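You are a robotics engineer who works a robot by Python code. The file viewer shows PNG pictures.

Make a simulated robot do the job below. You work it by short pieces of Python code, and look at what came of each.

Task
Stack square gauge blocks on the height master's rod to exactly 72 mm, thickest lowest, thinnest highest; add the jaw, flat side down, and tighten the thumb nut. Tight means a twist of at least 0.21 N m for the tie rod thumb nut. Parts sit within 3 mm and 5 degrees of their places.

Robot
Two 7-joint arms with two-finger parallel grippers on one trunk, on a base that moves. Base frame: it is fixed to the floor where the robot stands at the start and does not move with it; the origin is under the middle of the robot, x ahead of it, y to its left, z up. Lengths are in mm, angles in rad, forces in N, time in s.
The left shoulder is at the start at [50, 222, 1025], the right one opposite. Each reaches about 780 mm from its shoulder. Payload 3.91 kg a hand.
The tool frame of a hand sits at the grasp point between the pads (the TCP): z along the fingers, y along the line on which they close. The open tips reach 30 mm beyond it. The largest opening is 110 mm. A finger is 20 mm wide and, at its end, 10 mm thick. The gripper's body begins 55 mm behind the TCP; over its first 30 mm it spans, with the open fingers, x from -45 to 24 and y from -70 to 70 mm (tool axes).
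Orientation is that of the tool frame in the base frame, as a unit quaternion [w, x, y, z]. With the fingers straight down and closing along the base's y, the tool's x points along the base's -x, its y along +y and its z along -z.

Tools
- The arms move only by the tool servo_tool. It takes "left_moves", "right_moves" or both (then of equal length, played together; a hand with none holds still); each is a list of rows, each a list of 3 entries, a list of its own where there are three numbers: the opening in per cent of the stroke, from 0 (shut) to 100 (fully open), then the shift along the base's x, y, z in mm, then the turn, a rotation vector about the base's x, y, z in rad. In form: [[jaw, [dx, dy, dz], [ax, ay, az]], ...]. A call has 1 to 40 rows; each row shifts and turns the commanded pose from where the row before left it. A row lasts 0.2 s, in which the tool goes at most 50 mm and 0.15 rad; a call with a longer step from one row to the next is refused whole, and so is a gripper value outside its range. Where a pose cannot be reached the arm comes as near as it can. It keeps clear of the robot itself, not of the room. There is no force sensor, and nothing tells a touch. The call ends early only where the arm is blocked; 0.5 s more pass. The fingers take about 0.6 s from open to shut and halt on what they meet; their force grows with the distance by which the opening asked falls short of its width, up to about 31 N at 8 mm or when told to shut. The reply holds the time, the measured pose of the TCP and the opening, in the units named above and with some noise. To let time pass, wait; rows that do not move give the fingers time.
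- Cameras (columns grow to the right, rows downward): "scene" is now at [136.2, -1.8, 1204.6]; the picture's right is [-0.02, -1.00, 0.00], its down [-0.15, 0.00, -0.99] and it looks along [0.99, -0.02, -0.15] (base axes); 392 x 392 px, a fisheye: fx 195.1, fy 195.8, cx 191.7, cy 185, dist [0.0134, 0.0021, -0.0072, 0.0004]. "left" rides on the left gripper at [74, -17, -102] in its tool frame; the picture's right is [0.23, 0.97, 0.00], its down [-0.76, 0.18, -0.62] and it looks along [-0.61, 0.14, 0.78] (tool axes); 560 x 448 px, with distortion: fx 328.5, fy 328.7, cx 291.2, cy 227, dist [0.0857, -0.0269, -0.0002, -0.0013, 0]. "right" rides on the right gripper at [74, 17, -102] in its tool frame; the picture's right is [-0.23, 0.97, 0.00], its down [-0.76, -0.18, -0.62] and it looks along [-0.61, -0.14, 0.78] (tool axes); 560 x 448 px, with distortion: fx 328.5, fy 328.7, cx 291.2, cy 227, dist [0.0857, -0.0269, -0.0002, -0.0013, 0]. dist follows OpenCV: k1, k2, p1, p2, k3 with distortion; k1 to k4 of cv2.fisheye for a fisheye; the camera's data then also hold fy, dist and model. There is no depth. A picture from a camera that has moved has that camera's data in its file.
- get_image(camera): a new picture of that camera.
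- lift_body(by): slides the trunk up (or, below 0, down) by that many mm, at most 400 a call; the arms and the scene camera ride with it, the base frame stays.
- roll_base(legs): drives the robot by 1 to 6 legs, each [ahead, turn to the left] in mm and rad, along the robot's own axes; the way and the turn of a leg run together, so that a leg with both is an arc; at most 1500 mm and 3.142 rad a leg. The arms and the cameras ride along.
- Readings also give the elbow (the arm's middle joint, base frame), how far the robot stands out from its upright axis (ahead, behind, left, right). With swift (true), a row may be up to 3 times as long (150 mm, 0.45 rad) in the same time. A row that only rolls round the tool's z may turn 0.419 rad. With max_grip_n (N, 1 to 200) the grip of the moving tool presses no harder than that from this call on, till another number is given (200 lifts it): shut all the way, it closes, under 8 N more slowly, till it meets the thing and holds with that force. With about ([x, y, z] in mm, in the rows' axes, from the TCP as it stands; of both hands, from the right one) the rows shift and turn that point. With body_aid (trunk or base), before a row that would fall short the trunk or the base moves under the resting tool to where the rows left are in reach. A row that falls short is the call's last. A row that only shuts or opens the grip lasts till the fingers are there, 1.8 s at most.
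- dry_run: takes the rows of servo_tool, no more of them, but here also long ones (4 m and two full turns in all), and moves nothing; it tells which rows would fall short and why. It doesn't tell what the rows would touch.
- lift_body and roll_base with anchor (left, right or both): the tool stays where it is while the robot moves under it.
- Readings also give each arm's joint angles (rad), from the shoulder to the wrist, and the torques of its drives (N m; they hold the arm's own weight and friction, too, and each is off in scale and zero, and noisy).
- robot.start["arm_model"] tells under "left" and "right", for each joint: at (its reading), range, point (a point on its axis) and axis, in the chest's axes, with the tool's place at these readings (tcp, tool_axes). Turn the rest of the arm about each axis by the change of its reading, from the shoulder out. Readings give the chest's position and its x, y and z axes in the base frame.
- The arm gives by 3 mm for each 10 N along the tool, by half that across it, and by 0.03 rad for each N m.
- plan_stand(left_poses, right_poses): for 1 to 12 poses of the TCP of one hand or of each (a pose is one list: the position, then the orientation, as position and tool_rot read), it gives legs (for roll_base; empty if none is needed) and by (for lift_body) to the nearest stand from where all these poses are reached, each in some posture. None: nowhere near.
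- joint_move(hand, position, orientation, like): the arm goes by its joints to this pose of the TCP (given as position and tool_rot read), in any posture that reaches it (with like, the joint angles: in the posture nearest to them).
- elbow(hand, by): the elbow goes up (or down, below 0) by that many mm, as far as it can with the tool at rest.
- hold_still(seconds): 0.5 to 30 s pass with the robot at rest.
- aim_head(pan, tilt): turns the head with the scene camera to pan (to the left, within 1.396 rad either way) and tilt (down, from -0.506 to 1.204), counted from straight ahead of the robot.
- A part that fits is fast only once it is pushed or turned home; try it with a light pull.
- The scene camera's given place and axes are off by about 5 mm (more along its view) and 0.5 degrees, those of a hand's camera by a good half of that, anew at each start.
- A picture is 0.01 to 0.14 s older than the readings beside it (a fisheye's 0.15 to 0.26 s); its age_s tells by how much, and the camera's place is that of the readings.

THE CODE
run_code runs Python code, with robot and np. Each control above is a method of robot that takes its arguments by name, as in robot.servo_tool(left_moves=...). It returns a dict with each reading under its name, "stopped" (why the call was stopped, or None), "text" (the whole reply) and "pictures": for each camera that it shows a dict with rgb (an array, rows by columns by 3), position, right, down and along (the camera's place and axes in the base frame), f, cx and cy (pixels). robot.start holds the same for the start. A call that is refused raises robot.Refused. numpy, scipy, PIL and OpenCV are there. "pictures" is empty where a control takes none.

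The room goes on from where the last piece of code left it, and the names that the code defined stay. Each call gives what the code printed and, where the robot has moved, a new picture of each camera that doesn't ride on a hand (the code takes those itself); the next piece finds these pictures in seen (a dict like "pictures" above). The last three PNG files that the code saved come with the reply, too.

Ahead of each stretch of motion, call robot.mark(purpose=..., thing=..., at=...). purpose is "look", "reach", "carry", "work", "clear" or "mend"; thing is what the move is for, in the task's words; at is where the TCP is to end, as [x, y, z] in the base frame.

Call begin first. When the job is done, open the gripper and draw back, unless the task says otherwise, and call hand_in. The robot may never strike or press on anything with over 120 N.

Request:
begin()

```text
The code runs in /workdir/runs/start0.
clock: 0.0
left_position: [456.4, 128.8, 1208.4]
left_tool_rot: [0.001, -0.001, 1.0, 0.0]
left_width: 110.0
left_joint angles: [2.522, 0.14, -2.171, 0.756, -0.644, 2.011, -2.609]
left_joint torques: [10.47, 0.41, 1.97, -4.04, -0.03, 0.04, -0.12]
left_elbow: [232.0, 246.7, 1258.6]
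right_position: [390.5, -267.4, 1177.6]
right_tool_rot: [0.0, 0.0, 1.0, 0.0]
right_width: 110.0
right_joint angles: [-0.323, 2.555, 0.757, 1.33, -0.684, 1.89, -2.681]
right_joint torques: [8.04, 4.3, 3.17, -3.95, 0.13, -0.02, -0.01]
right_elbow: [145.6, -375.7, 1262.2]
trunk travel left (down, up): [-267.0, 215.0]
robot x, y, heading: [-4.4, -0.0, -0.0]
stands out: [503.0, 293.0, 321.0, 449.0]
chest position: [0.7, 0.2, 1024.7]
chest axes: [[1.0, 0.0, 0.0], [0.0, 1.0, 0.0], [0.0, 0.0, 1.0]]
head pan, tilt: [-0.017, 0.15]
at 0 s; pictures: scene
```

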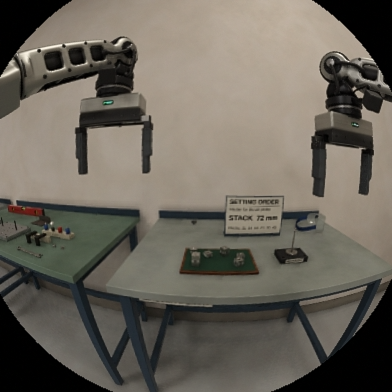

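```python
import numpy as np, cv2
from PIL import Image
print(robot.start.keys())
for k,v in robot.start.items():
    if k not in('pictures',): print(k, v)
def save(p,name,s=1):
    im=Image.fromarray(p['rgb'])
    if s!=1: im=im.resize((int(im.width*s),int(im.height*s)),Image.LANCZOS)
    im.save(name)
for c in ['scene','left','right']:
    r=robot.get_image(camera=c)
    p=r['pictures'][c]
    print({k:v for k,v in p.items() if k!='rgb'})
    save(p,c+'.png',3 if c=='scene' else 2)
```

```text
dict_keys(['stopped', 'text', 'clock', 'left_position', 'left_tool_rot', 'left_width', 'left_joint angles', 'left_joint torques', 'left_elbow', 'right_position', 'right_tool_rot', 'right_width', 'right_joint angles', 'right_joint torques', 'right_elbow', 'trunk travel left (down, up)', 'robot x, y, heading', 'stands out', 'chest position', 'chest axes', 'head pan, tilt', 'pictures', 'arm_model'])
stopped None
text clock: 0.0
left_position: [456.4, 128.8, 1208.4]
left_tool_rot: [0.001, -0.001, 1.0, 0.0]
left_width: 110.0
left_joint angles: [2.522, 0.14, -2.171, 0.756, -0.644, 2.011, -2.609]
left_joint torques: [10.47, 0.41, 1.97, -4.04, -0.03, 0.04, -0.12]
left_elbow: [232.0, 246.7, 1258.6]
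right_position: [390.5, -267.4, 1177.6]
right_tool_rot: [0.0, 0.0, 1.0, 0.0]
right_width: 110.0
right_joint angles: [-0.323, 2.555, 0.757, 1.33, -0.684, 1.89, -2.681]
right_joint torques: [8.04, 4.3, 3.17, -3.95, 0.13, -0.02, -0.01]
right_elbow: [145.6, -375.7, 1262.2]
trunk travel left (down, up): [-267.0, 215.0]
robot x, y, heading: [-4.4, -0.0, -0.0]
stands out: [503.0, 293.0, 321.0, 449.0]
chest position: [0.7, 0.2, 1024.7]
chest axes: [[1.0, 0.0, 0.0], [0.0, 1.0, 0.0], [0.0, 0.0, 1.0]]
head pan, tilt: [-0.017, 0.15]
clock 0.0
left_position [456.4, 128.8, 1208.4]
left_tool_rot [0.001, -0.001, 1.0, 0.0]
left_width 110.0
left_joint angles [2.522, 0.14, -2.171, 0.756, -0.644, 2.011, -2.609]
left_joint torques [10.47, 0.41, 1.97, -4.04, -0.03, 0.04, -0.12]
left_elbow [232.0, 246.7, 1258.6]
right_position [390.5, -267.4, 1177.6]
right_tool_rot [0.0, 0.0, 1.0, 0.0]
right_width 110.0
right_joint angles [-0.323, 2.555, 0.757, 1.33, -0.684, 1.89, -2.681]
right_joint torques [8.04, 4.3, 3.17, -3.95, 0.13, -0.02, -0.01]
right_elbow [145.6, -375.7, 1262.2]
trunk travel left (down, up) [-267.0, 215.0]
robot x, y, heading [-4.4, -0.0, -0.0]
stands out [503.0, 293.0, 321.0, 449.0]
chest position [0.7, 0.2, 1024.7]
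chest axes [[1.0, 0.0, 0.0], [0.0, 1.0, 0.0], [0.0, 0.0, 1.0]]
head pan, tilt [-0.017, 0.15]
arm_model {'left': {'at': [2.52252, 0.1405, -2.17119, 0.75555, -0.64455, 2.00992, -2.60874], 'range': [[-1.15192, 2.96706], [-0.40143, 2.56563], [-2.56563, 2.56563], [0.03491, 2.51327], [-2.86234, 2.86234], [-2.00713, 2.00713], [-3.00197, 3.00197]], 'point': [[50.0, 157.8, 0.0], [50.0, 222.2, 0.0], [101.3, 234.7, 72.0], [231.5, 247.6, 235.3], [303.6, 219.1, 289.1], [456.3, 129.4, 372.7], [456.4, 129.4, 317.7]], 'axis': [[0.0, -1.0, 0.0], [-0.8144, 0.0, 0.5802], [-0.5745, -0.14, -0.8064], [0.6261, 0.5594, -0.5432], [-0.7797, 0.4583, -0.4267], [0.5066, 0.8622, 0.0003], [-0.0016, 0.0006, 1.0]], 'slides': [False, False, False, False, False, False, False], 'tcp': [456.6, 129.3, 182.7], 'tool_axes': [[-1.0, -0.0016, -0.0016], [-0.0016, 1.0, -0.0006], [0.0016, -0.0006, -1.0]]}, 'right': {'at': [-0.32306, 2.55446, 0.7566, 1.32924, -0.68417, 1.89106, -2.6803], 'range': [[-1.15192, 2.96706], [-0.40143, 2.56563], [-2.56563, 2.56563], [0.03491, 2.51327], [-2.86234, 2.86234], [-2.00713, 2.00713], [-3.00197, 3.00197]], 'point': [[50.0, -157.8, 0.0], [50.0, -222.2, 0.0], [73.6, -271.7, 70.5], [144.9, -375.7, 237.5], [224.5, -350.2, 281.3], [390.9, -267.5, 342.9], [390.9, -267.5, 287.9]], 'axis': [[0.0, -1.0, 0.0], [-0.9482, 0.0, 0.3175], [0.2644, -0.5539, 0.7895], [-0.5231, 0.6054, 0.5999], [0.85, 0.4224, 0.3148], [-0.4451, 0.8955, 0.0], [0.0, 0.0, -1.0]], 'slides': [False, False, False, False, False, False, False], 'tcp': [390.9, -267.5, 152.9], 'tool_axes': [[-1.0, 0.0, 0.0], [0.0, 1.0, 0.0], [0.0, 0.0, -1.0]]}}
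{'position': array([ 136.2,   -1.8, 1204.6]), 'right': array([-0.0183, -0.9998,  0.    ]), 'down': array([-0.1499,  0.0027, -0.9887]), 'along': array([ 0.9885, -0.0181, -0.1499]), 'f': 195.1, 'cx': 191.7, 'cy': 185.0, 'fy': 195.8, 'dist': array([ 0.0134,  0.0021, -0.0072,  0.0004]), 'model': 'fisheye', 'age_s': 0.203}
{'position': array([ 382.9,  112.3, 1310.2]), 'right': array([-2.301e-01,  9.732e-01, -9.000e-04]), 'down': array([0.7611, 0.1805, 0.623 ]), 'along': array([ 0.6064,  0.1427, -0.7823]), 'f': 328.5, 'cx': 291.2, 'cy': 227.0, 'fy': 328.7, 'dist': array([ 0.0857, -0.0269, -0.0002, -0.0013,  0.    ]), 'model': 'radial', 'age_s': 0.041}
{'position': array([ 319.2, -250.3, 1281.2]), 'right': array([2.274e-01, 9.739e-01, 5.000e-04]), 'down': array([ 0.7624, -0.1783,  0.622 ]), 'along': array([ 0.6058, -0.141 , -0.783 ]), 'f': 328.5, 'cx': 291.2, 'cy': 227.0, 'fy': 328.7, 'dist': array([ 0.0857, -0.0269, -0.0002, -0.0013,  0.    ]), 'model': 'radial', 'age_s': 0.045}
at 0 s; pictures: scene.png, left.png, right.png
```

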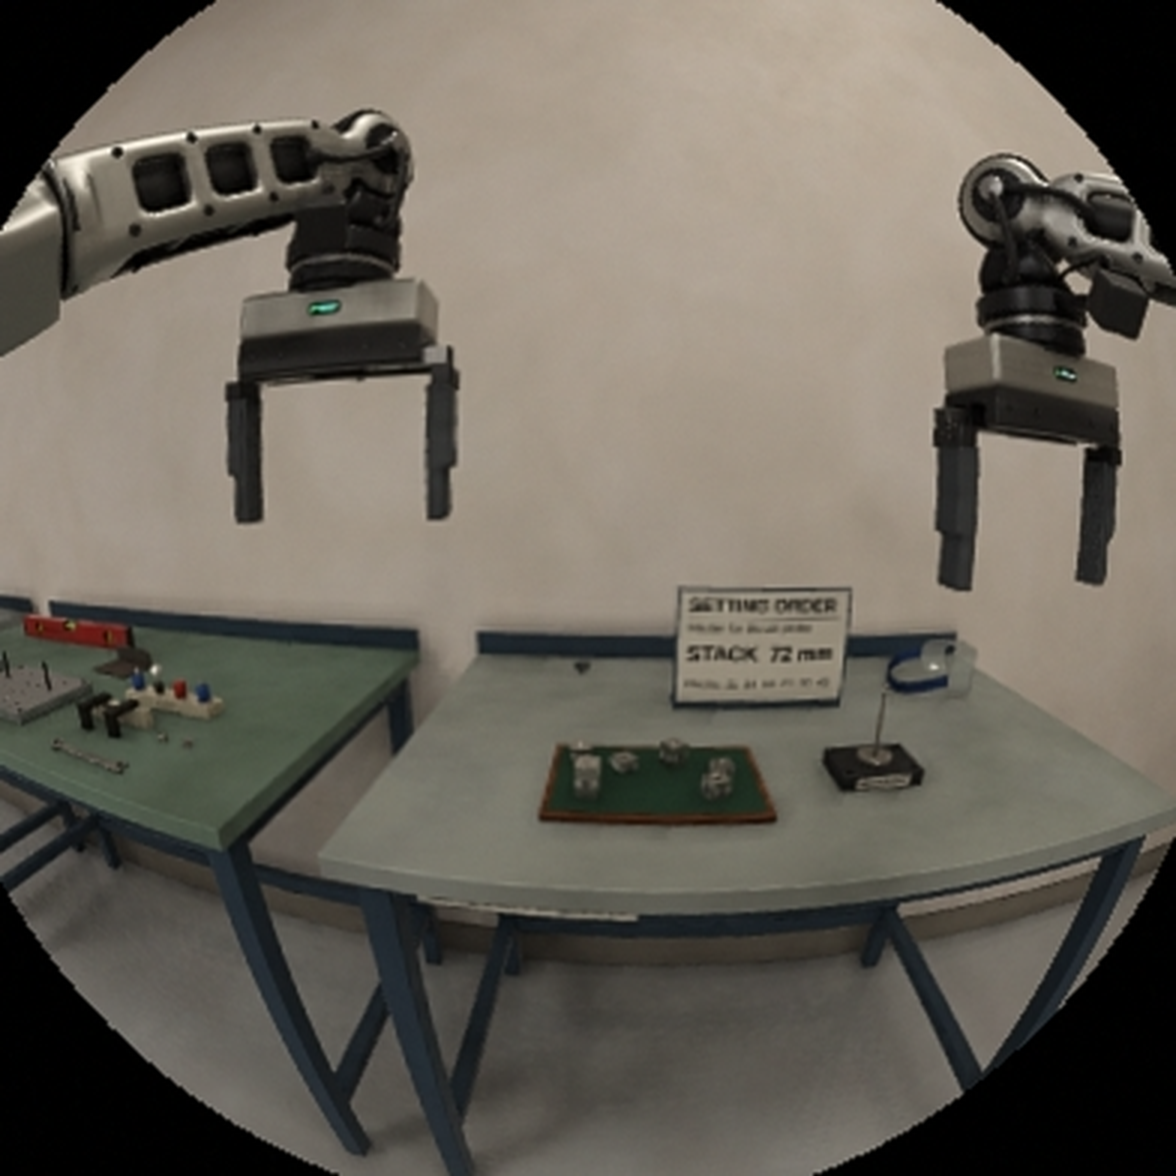

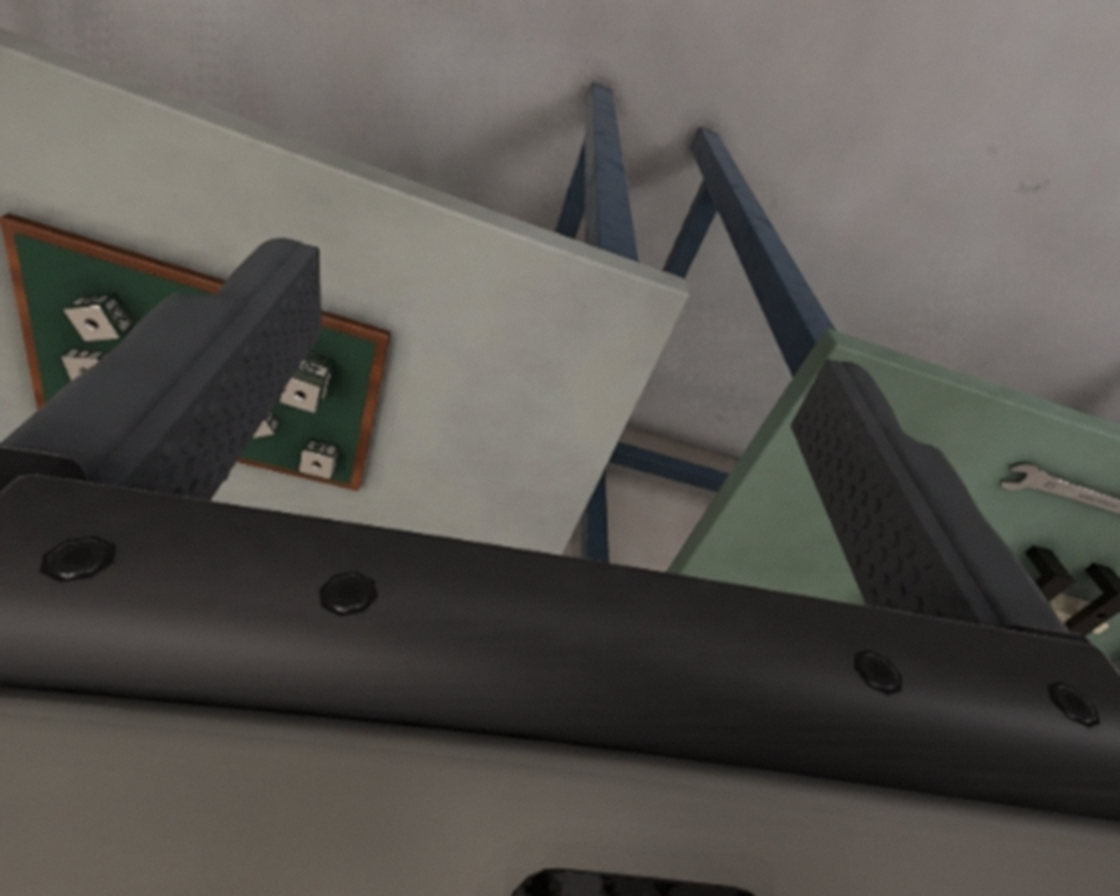

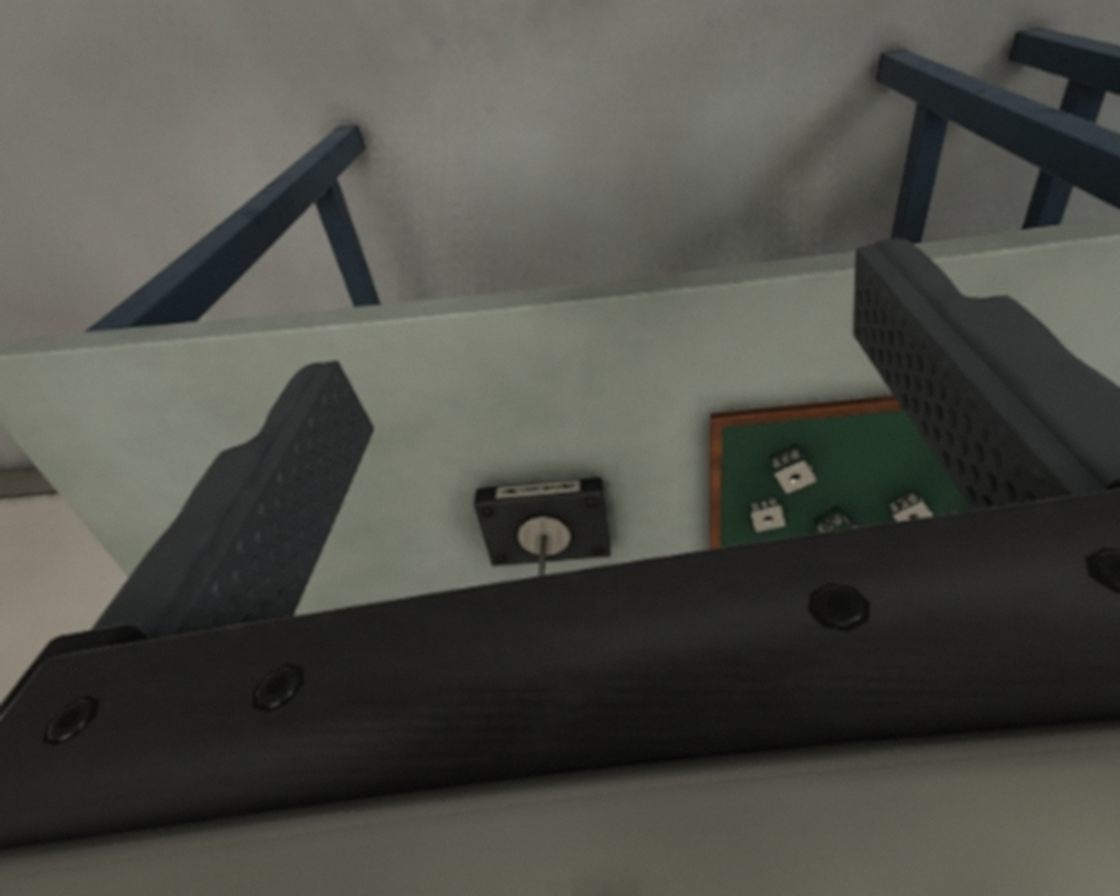

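```python
from scipy.spatial.transform import Rotation as Rot
from scipy.optimize import least_squares
def KD(p):
    return np.array([[p['f'],0,p['cx']],[0,p.get('fy',p['f']),p['cy']],[0,0,1.]]), np.array(p['dist'],float)
def Rc(p): return np.array([p['right'],p['down'],p['along']],float).T
def ray(p,uv):
    K,D=KD(p); a=np.array(uv,float).reshape(-1,1,2)
    if p['model']=='fisheye': n=cv2.fisheye.undistortPoints(a,K,D)
    else: n=cv2.undistortPointsIter(a,K,D,None,None,(3,50,1e-9))
    n=n.reshape(-1,2); d=np.c_[n,np.ones(len(n))]@Rc(p).T
    d/=np.linalg.norm(d,axis=1)[:,None]
    return d if np.ndim(uv)>1 else d[0]
def proj(p,X):
    K,D=KD(p); X2=np.array(X,float).reshape(-1,3); c=(X2-p['position'])@Rc(p)
    if p['model']=='fisheye':
        r=np.hypot(c[:,0],c[:,1]); th=np.arctan2(r,c[:,2]); td=th*(1+D[0]*th**2+D[1]*th**4+D[2]*th**6+D[3]*th**8)
        uv=np.c_[K[0,0]*td*c[:,0]/r+K[0,2],K[1,1]*td*c[:,1]/r+K[1,2]]
    else:
        uv=cv2.projectPoints(c.reshape(-1,1,3),np.zeros(3),np.zeros(3),K,D)[0].reshape(-1,2)
    return uv if np.ndim(X)>1 else uv[0]
def onz(p,uv,z):
    d=ray(p,uv); o=np.array(p['position'])
    if d.ndim==1: return o+d*(z-o[2])/d[2]
    return o+d*((z-o[2])/d[:,2])[:,None]
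def tri(obs):
    A=np.zeros((3,3));b=np.zeros(3)
    for p,uv in obs:
        d=ray(p,uv);M=np.eye(3)-np.outer(d,d);A+=M;b+=M@p['position']
    X=np.linalg.solve(A,b)
    return X,[np.round(proj(p,X)-uv,1) for p,uv in obs]
def crop(p,box,s,name,rot=False,grid=True,gain=1.0):
    x0,y0,x1,y1=box
    im=(p['rgb'] if isinstance(p,dict) else p)[y0:y1,x0:x1]
    im=np.clip(im.astype(float)*gain,0,255).astype(np.uint8)
    im=cv2.resize(im,None,fx=s,fy=s,interpolation=cv2.INTER_CUBIC)
    if rot: im=im[::-1,::-1].copy()
    elif grid:
        st=10 if (x1-x0)<=160 else (20 if (x1-x0)<=320 else 50)
        for x in range((x0//st+1)*st,x1,st):
            X=int((x-x0+.5)*s); cv2.line(im,(X,0),(X,8),(255,255,0),1); cv2.putText(im,str(x),(X-12,20),0,.38,(255,255,0),1)
        for y in range((y0//st+1)*st,y1,st):
            Y=int((y-y0+.5)*s); cv2.line(im,(0,Y),(8,Y),(255,255,0),1); cv2.putText(im,str(y),(10,Y+4),0,.38,(255,255,0),1)
    Image.fromarray(im).save(name)
def snap(c,n=1):
    ps=[robot.get_image(camera=c)['pictures'][c] for i in range(n)]
    p=dict(ps[-1])
    if n>1:
        p['f32']=np.mean([q['rgb'].astype(np.float32) for q in ps],0)
        p['rgb']=np.round(p['f32']).astype(np.uint8)
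        for k in('position','right','down','along'): p[k]=np.mean([q[k] for q in ps],0)
    return p
S0=snap('scene',8);L0=snap('left',4);R0=snap('right',4)
crop(S0,(170,185,330,285),8,'a.png',gain=1.3)
crop(L0,(0,95,210,255),6,'b.png',gain=1.3)
crop(R0,(220,180,500,300),5,'c.png',gain=1.3)
```

```text
at 0 s; pictures: a.png, b.png, c.png
```

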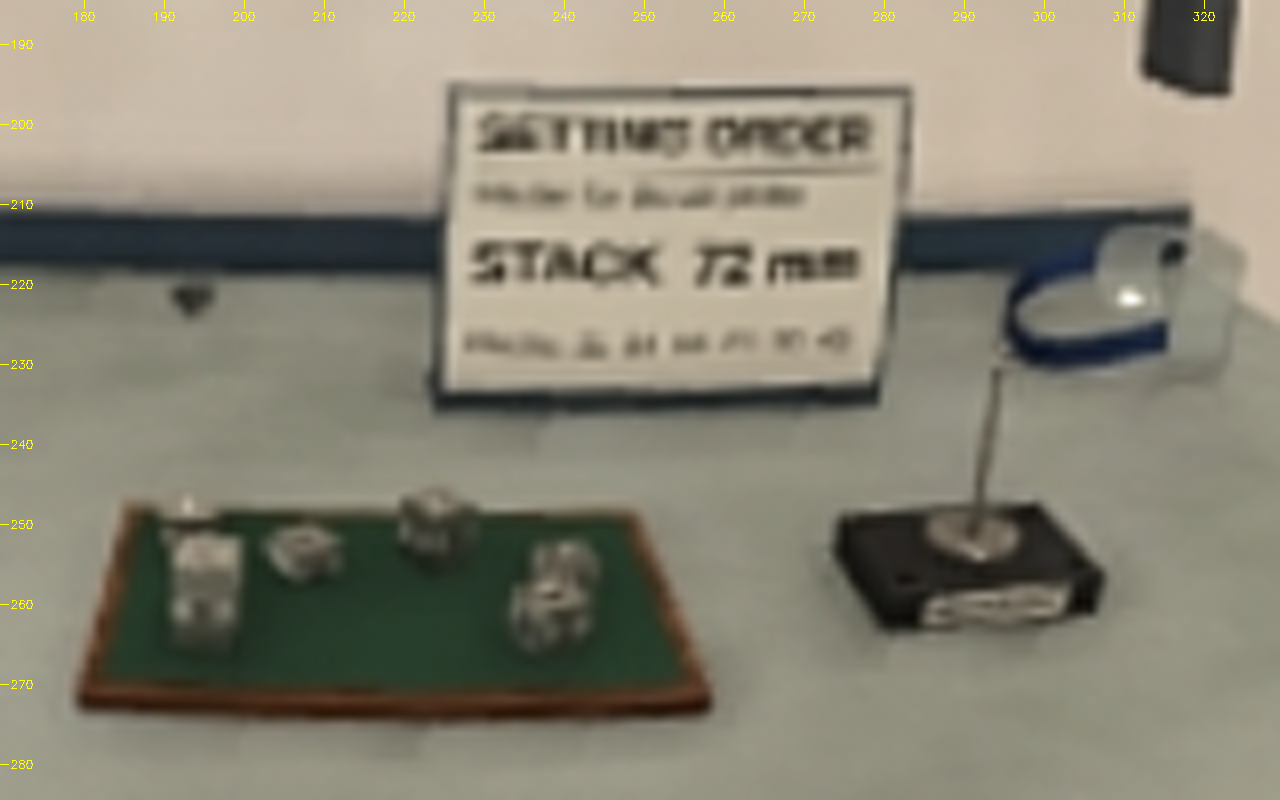

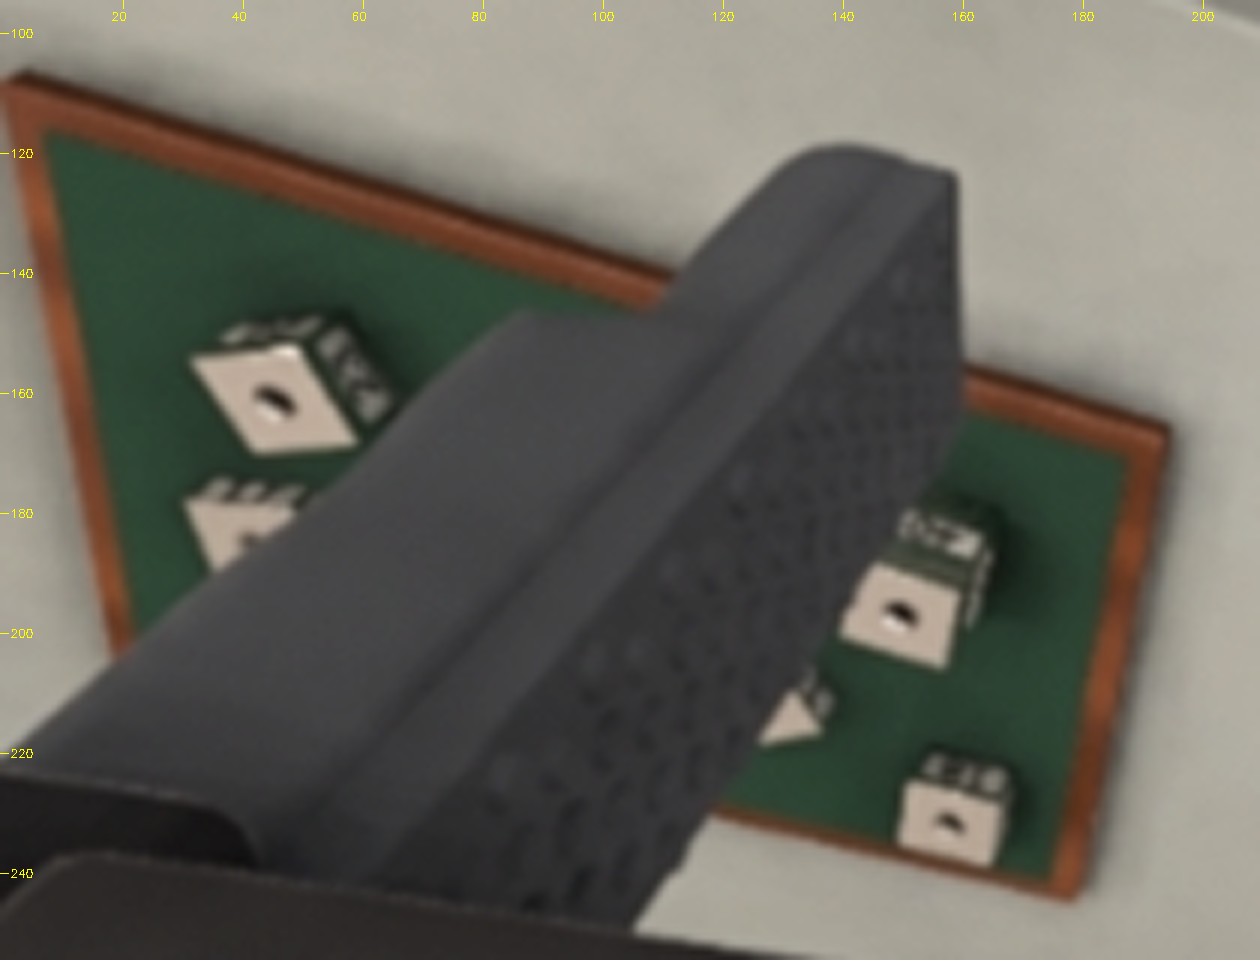

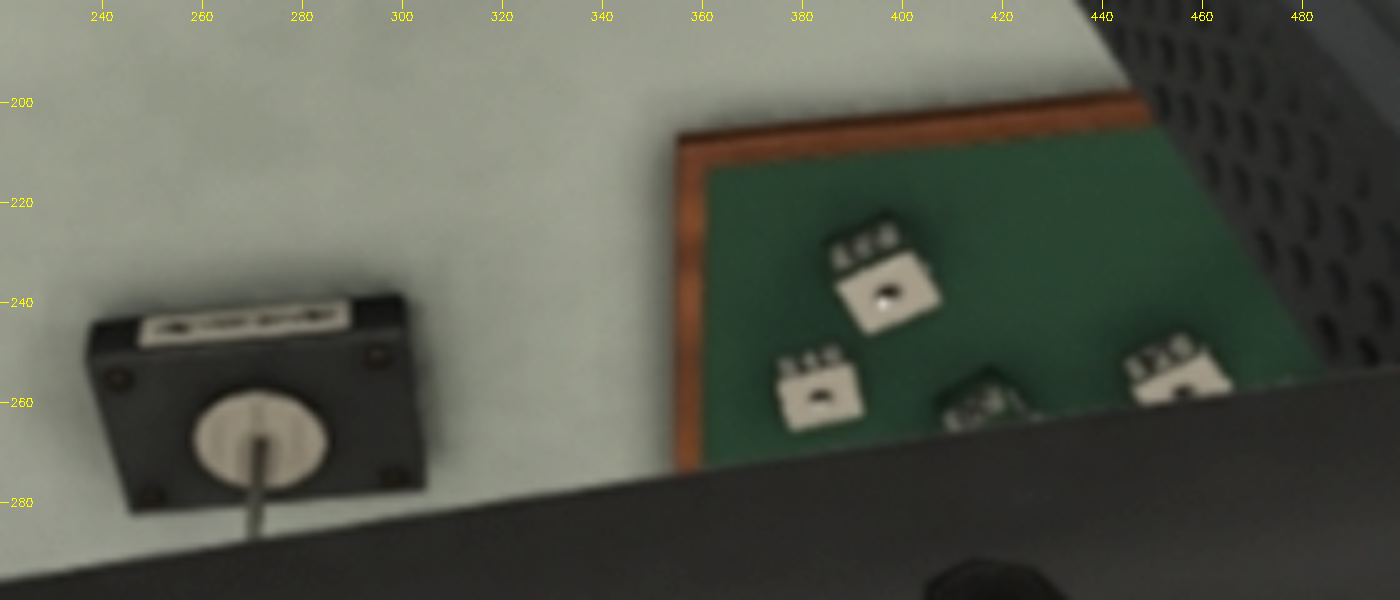

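```python
print('tray near right',tri([(S0,(258,271.5)),(L0,(1,108)),(R0,(355.5,208))]))
print('tray near left',tri([(S0,(179.5,270.7)),(L0,(194.5,166.5))]))
print('tray far left',tri([(S0,(185.3,248)),(L0,(178.5,244.5))]))
print('blk',tri([(S0,(239,258.5)),(L0,(45.3,161.5)),(R0,(397,238.3))]))
print('blk',tri([(S0,(195.5,253)),(L0,(149.5,197))]))
print('rod base',tri([(S0,(291.3,251)),(R0,(271.5,267.5))]))
crop(S0,(0,185,160,305),8,'a.png',gain=1.3)
crop(S0,(100,260,392,392),4,'b.png',gain=1.5)
crop(L0,(400,150,560,340),5,'c.png',gain=1.3)
```

```text
tray near right (array([ 628.38187487, -218.49977702,  860.27382103]), [array([ 0.8, -0.2]), array([1.3, 2. ]), array([ 0.7, -1.4])])
tray near left (array([649.87102805,  25.86502015, 862.98138169]), [array([ 0.1, -0. ]), array([ 0.2, -0.1])])
tray far left (array([817.84611091,   7.80319951, 858.51526058]), [array([ 0.7, -0.4]), array([ 1.7, -0.5])])
blk (array([ 680.47990082, -165.49307651,  885.11809675]), [array([ 0.4, -0.7]), array([1.2, 1.5]), array([-0.5, -2.4])])
blk (array([689.92264022, -25.03356144, 904.61615377]), [array([ 0.3, -0.2]), array([ 0.9, -0.2])])
rod base (array([ 717.093817  , -379.08990061,  870.74289283]), [array([-0.1, -0.1]), array([-0.2, -0.2])])
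at 0 s; pictures: a.png, b.png, c.png
```

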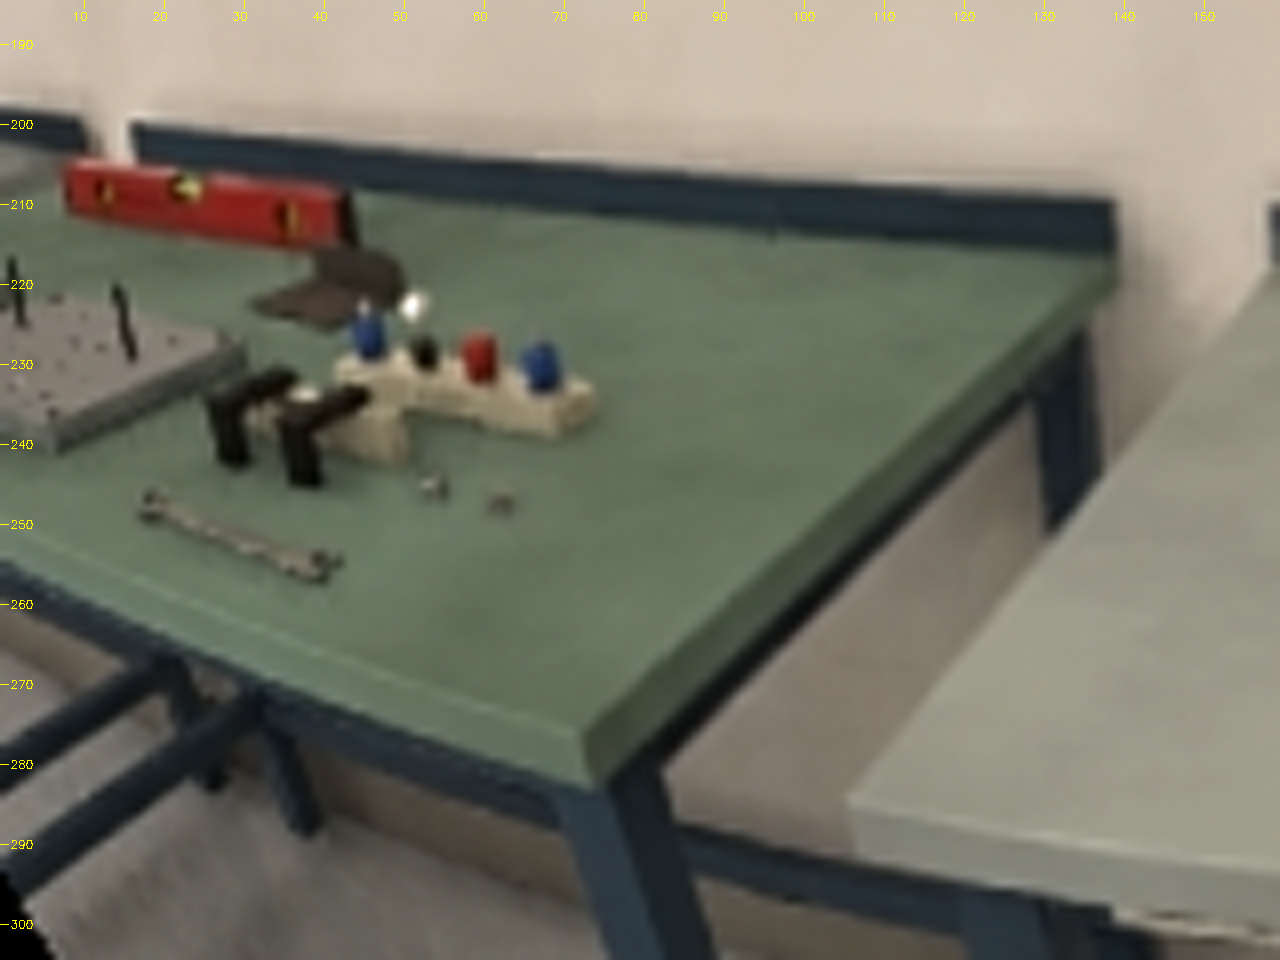

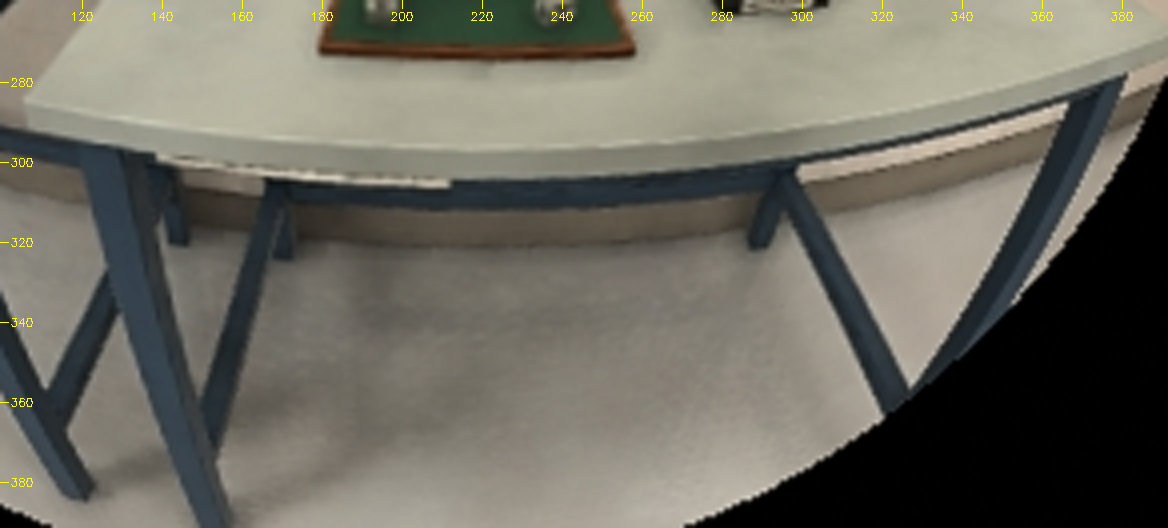

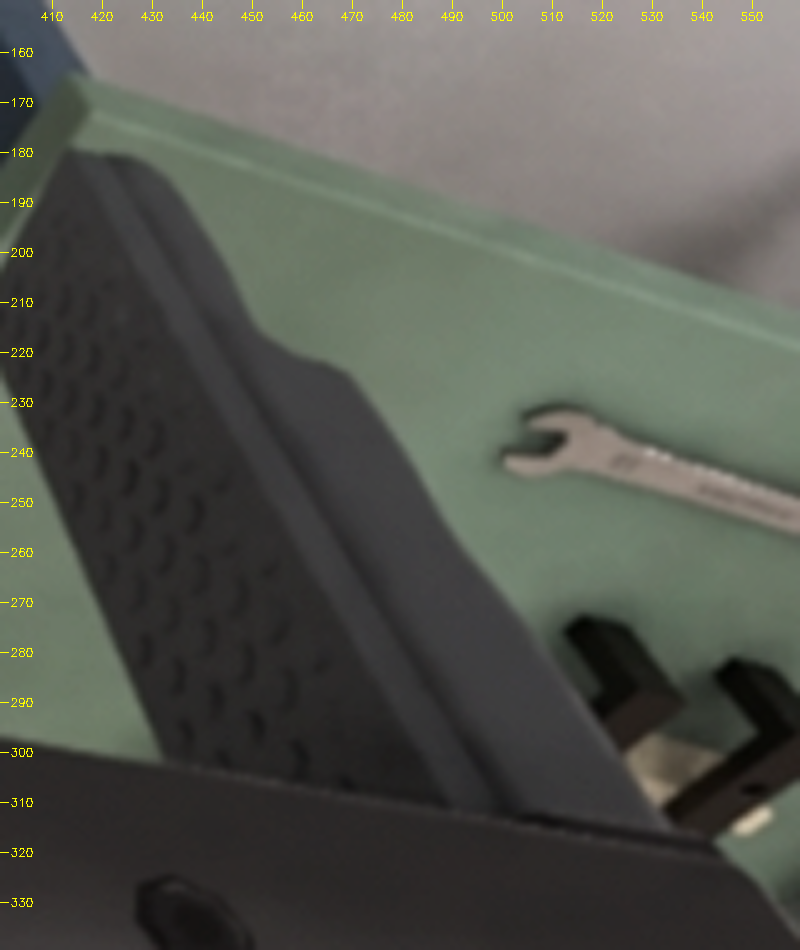

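```python
for n,uv in dict(dark=(193.5,223.5),tl=(106,284),tfl=(159,218),tfr=(318,218),sign1=(223.5,235.5),sign2=(279,235),fe=(225,297),fe2=(380,272)).items():
    print(n,onz(S0,uv,850).round())
robot.mark(purpose='look',thing='jaw and thumb nut',at=[390,-267,1178])
r=robot.aim_head(pan=-0.9,tilt=0.45)
S1=snap('scene',8)
crop(S1,(0,0,392,392),3,'a.png',gain=1.2)
```

```text
dark [1116.  -29.  850.]
tl [574. 238. 850.]
tfl [1208.  168.  850.]
tfr [1107. -799.  850.]
sign1 [ 949. -161.  850.]
sign2 [ 916. -424.  850.]
fe [535. -96. 850.]
fe2 [ 479. -654.  850.]
at 2 s; pictures: scene, a.png
```

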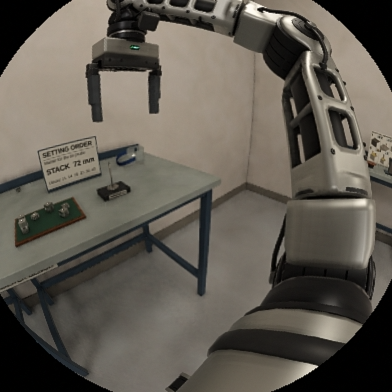

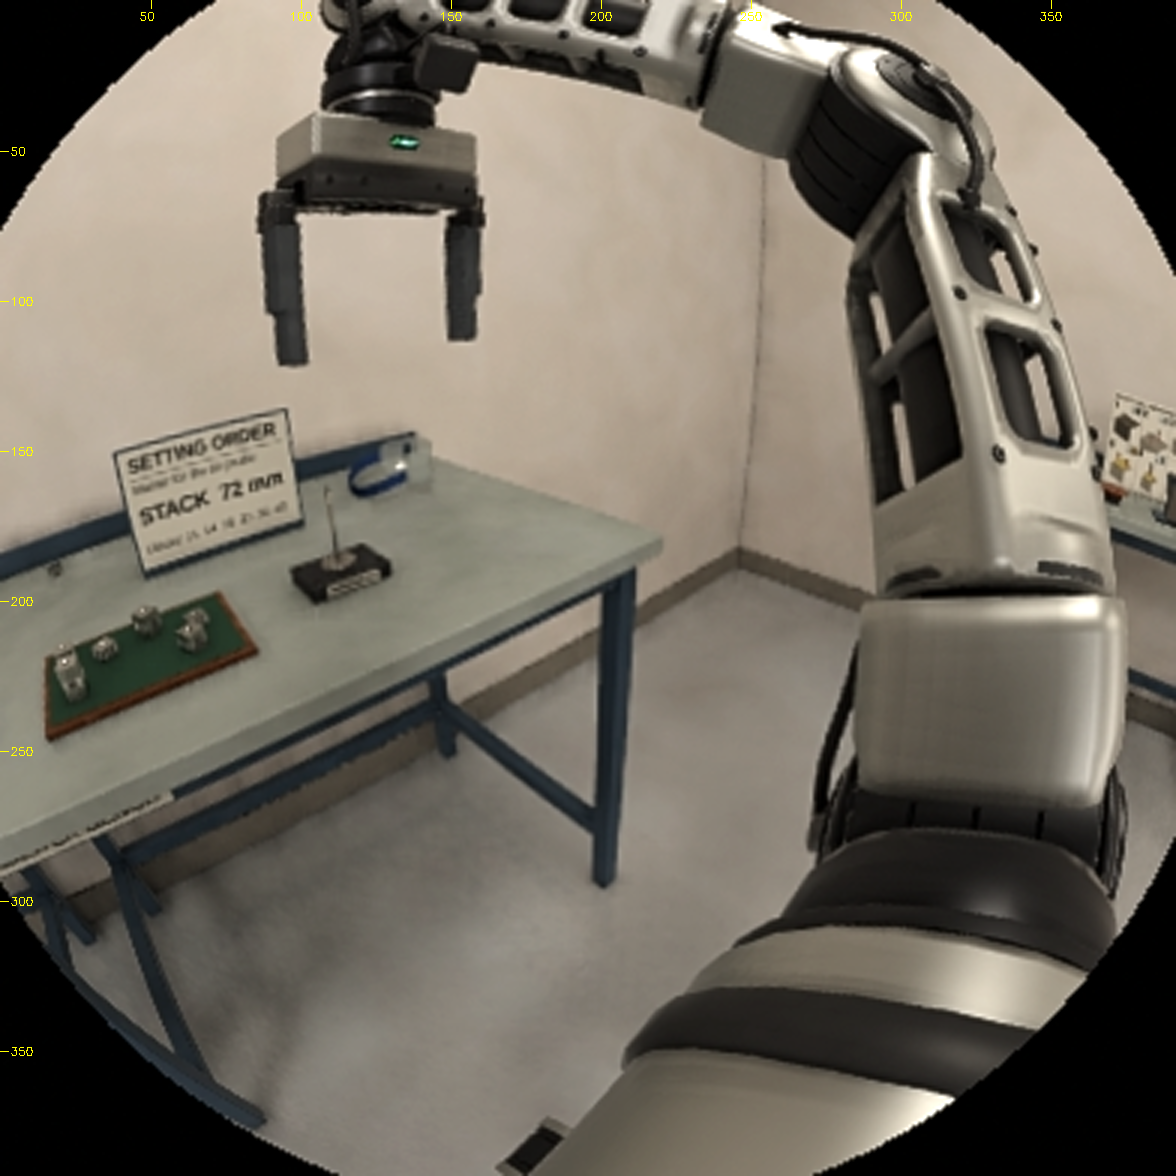

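```python
crop(S1,(0,125,160,305),7,'b.png',gain=1.3)
crop(S1,(340,110,392,220),8,'c.png',gain=1.3)
r=robot.aim_head(pan=1.1,tilt=0.35)
S2=snap('scene',8)
crop(S2,(0,0,392,392),3,'a.png',gain=1.2)
```

```text
at 4 s; pictures: scene, b.png, c.png, a.png
```

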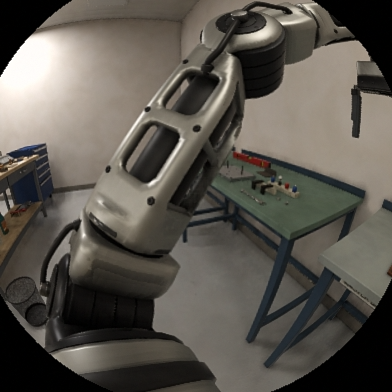

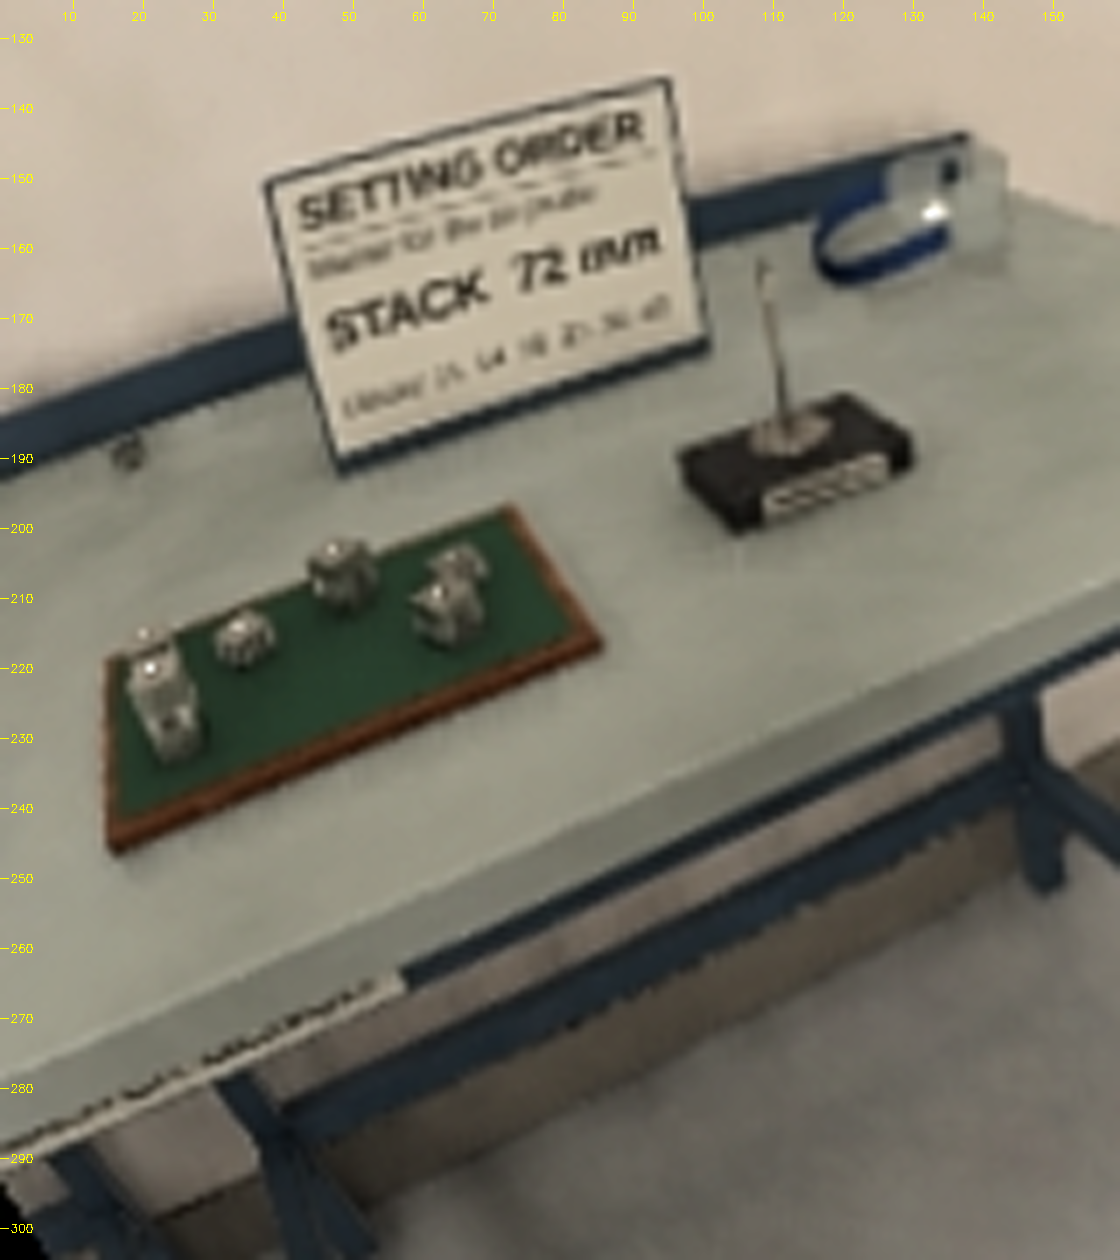

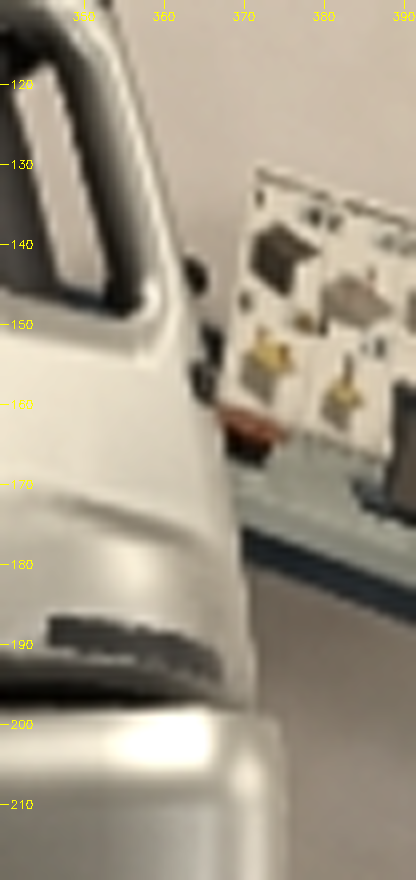

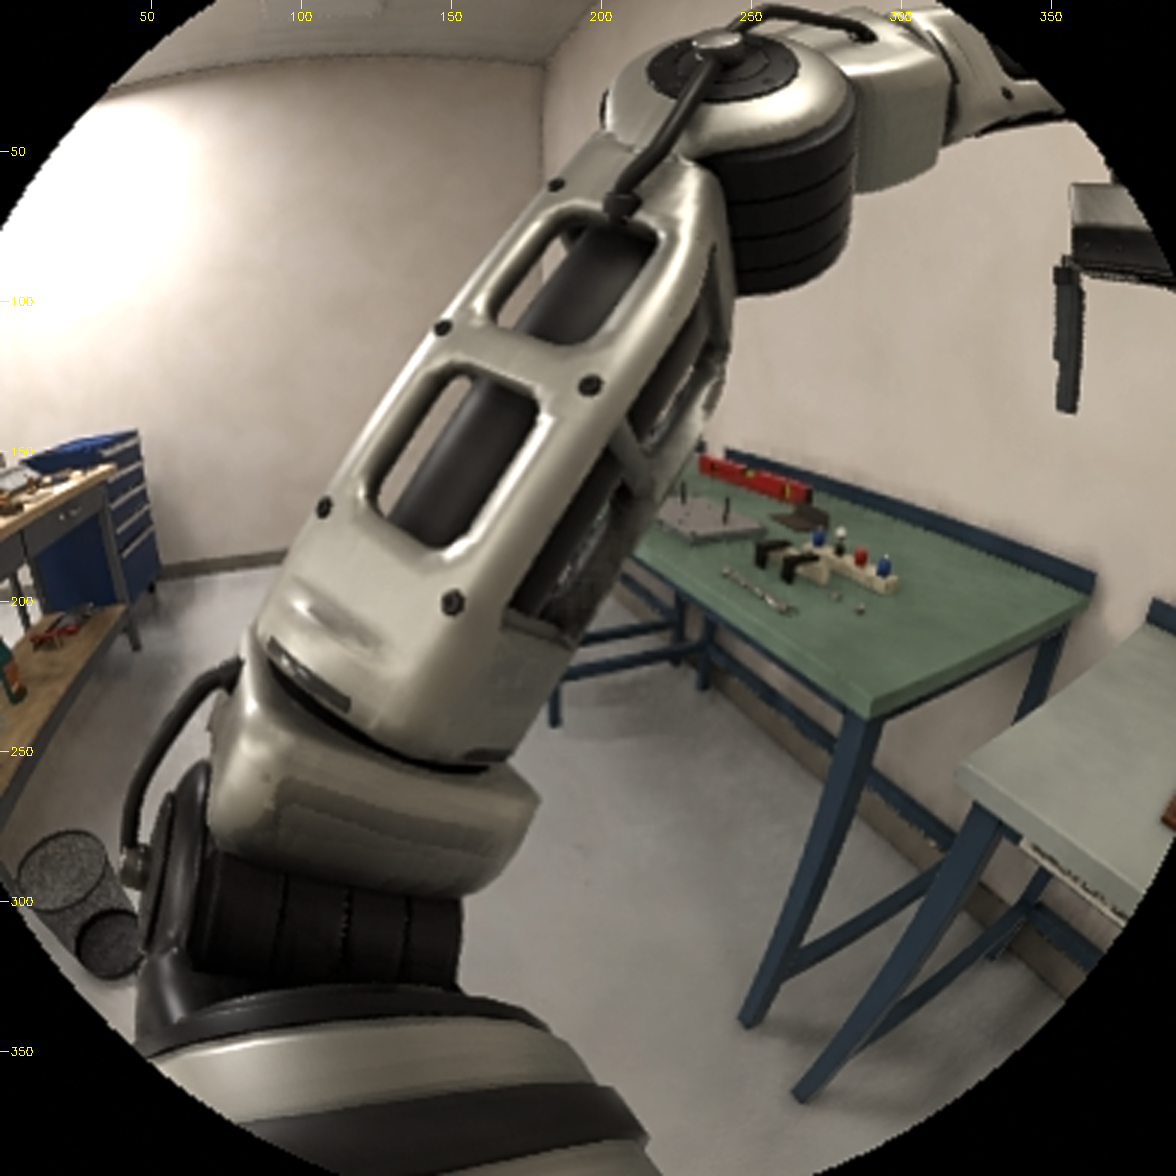

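```python
r=robot.aim_head(pan=-0.2,tilt=0.55)
S3=snap('scene',16)
def topview(p,z,xr,yr,s,name,gain=1.0,lo=None,hi=None):
    xs=np.arange(xr[1],xr[0],-1/s); ys=np.arange(yr[1],yr[0],-1/s)
    Y,X=np.meshgrid(ys,xs)
    uv=proj(p,np.c_[X.ravel(),Y.ravel(),np.full(X.size,z)]).astype(np.float32).reshape(X.shape+(2,))
    src=p.get('f32',p['rgb'].astype(np.float32))
    im=cv2.remap(src,uv[...,0],uv[...,1],cv2.INTER_CUBIC)
    if lo is not None: im=(im-lo)/(hi-lo)*255
    im=np.clip(im*gain,0,255).astype(np.uint8)
    st=100 if xr[1]-xr[0]>400 else (20 if xr[1]-xr[0]>100 else 10)
    for x in range(int(xr[0]//st+1)*st,int(xr[1]),st):
        r_=int((xr[1]-x)*s); cv2.line(im,(0,r_),(8,r_),(255,255,0),1); cv2.putText(im,str(x),(10,r_+4),0,.38,(255,255,0),1)
    for y in range(int(yr[0]//st+1)*st,int(yr[1]),st):
        c_=int((yr[1]-y)*s); cv2.line(im,(c_,0),(c_,8),(255,255,0),1); cv2.putText(im,str(y),(c_-14,20),0,.38,(255,255,0),1)
    if name: Image.fromarray(im).save(name)
    return im
topview(S3,850,(450,1250),(-950,300),1.0,'b.png',lo=40,hi=190)
crop(S3,(110,100,310,220),6,'a.png',gain=1.3)
```

```text
at 6 s; pictures: scene, b.png, a.png
```

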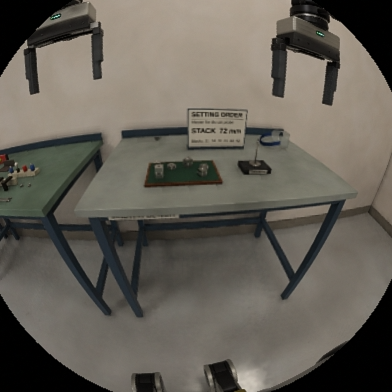

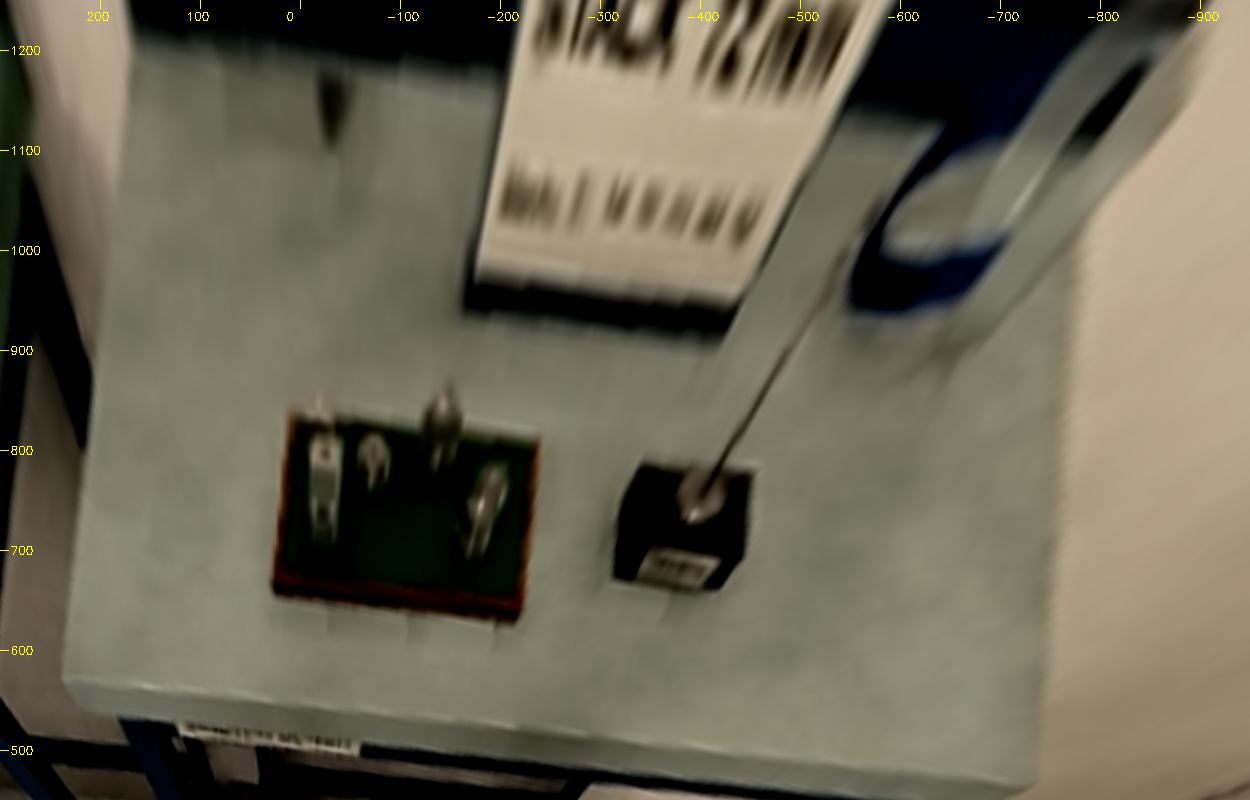

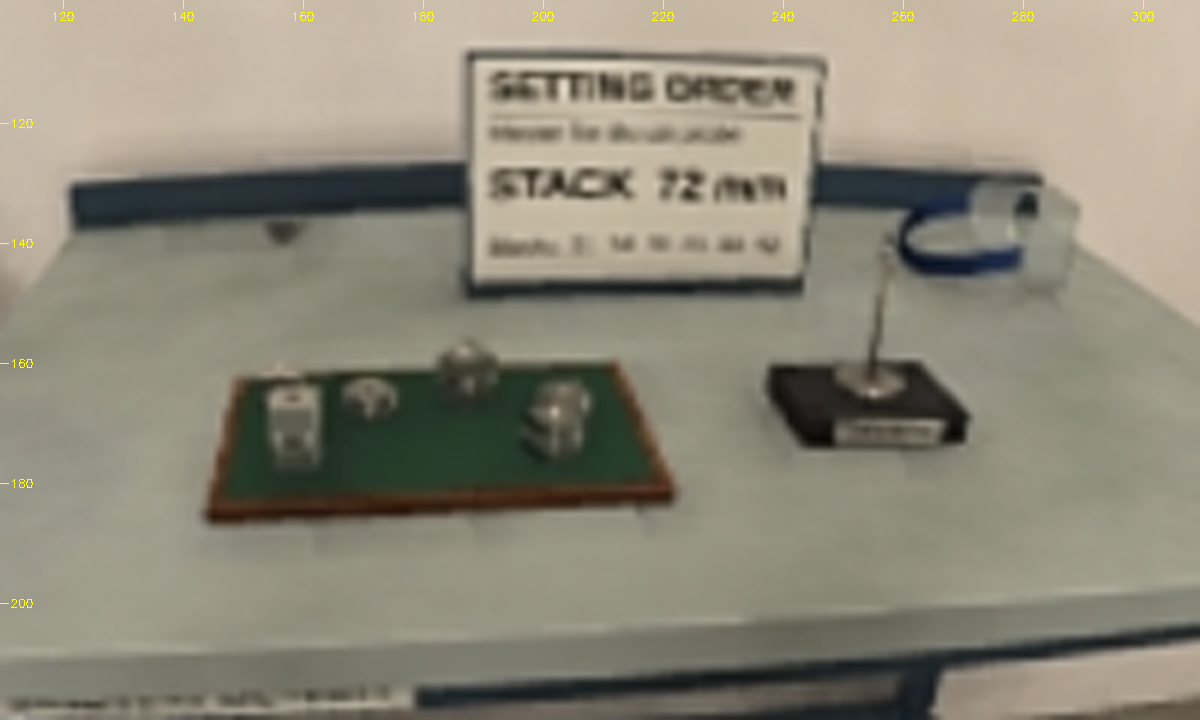

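```python
crop(S3,(110,330,370,392),5,'a.png',gain=1.3)
crop(S3,(90,200,200,230),11,'b.png',gain=1.3)
ims=[]
for p in (S0,S1,S3):
    u,v=proj(p,[1125,-30,858]).round().astype(int)
    ims.append(cv2.resize(np.clip(p['f32'][v-10:v+10,u-10:u+10]*1.3,0,255).astype(np.uint8),None,fx=20,fy=20,interpolation=cv2.INTER_CUBIC))
Image.fromarray(np.hstack(ims)).save('c.png')
print(S3['position'],S1['position'],S2['position'])
```

```text
[ 131.   -18.4 1166.4] [  99.   -74.6 1175.8] [  83.9   85.8 1185.3]
at 6 s; pictures: a.png, b.png, c.png
```

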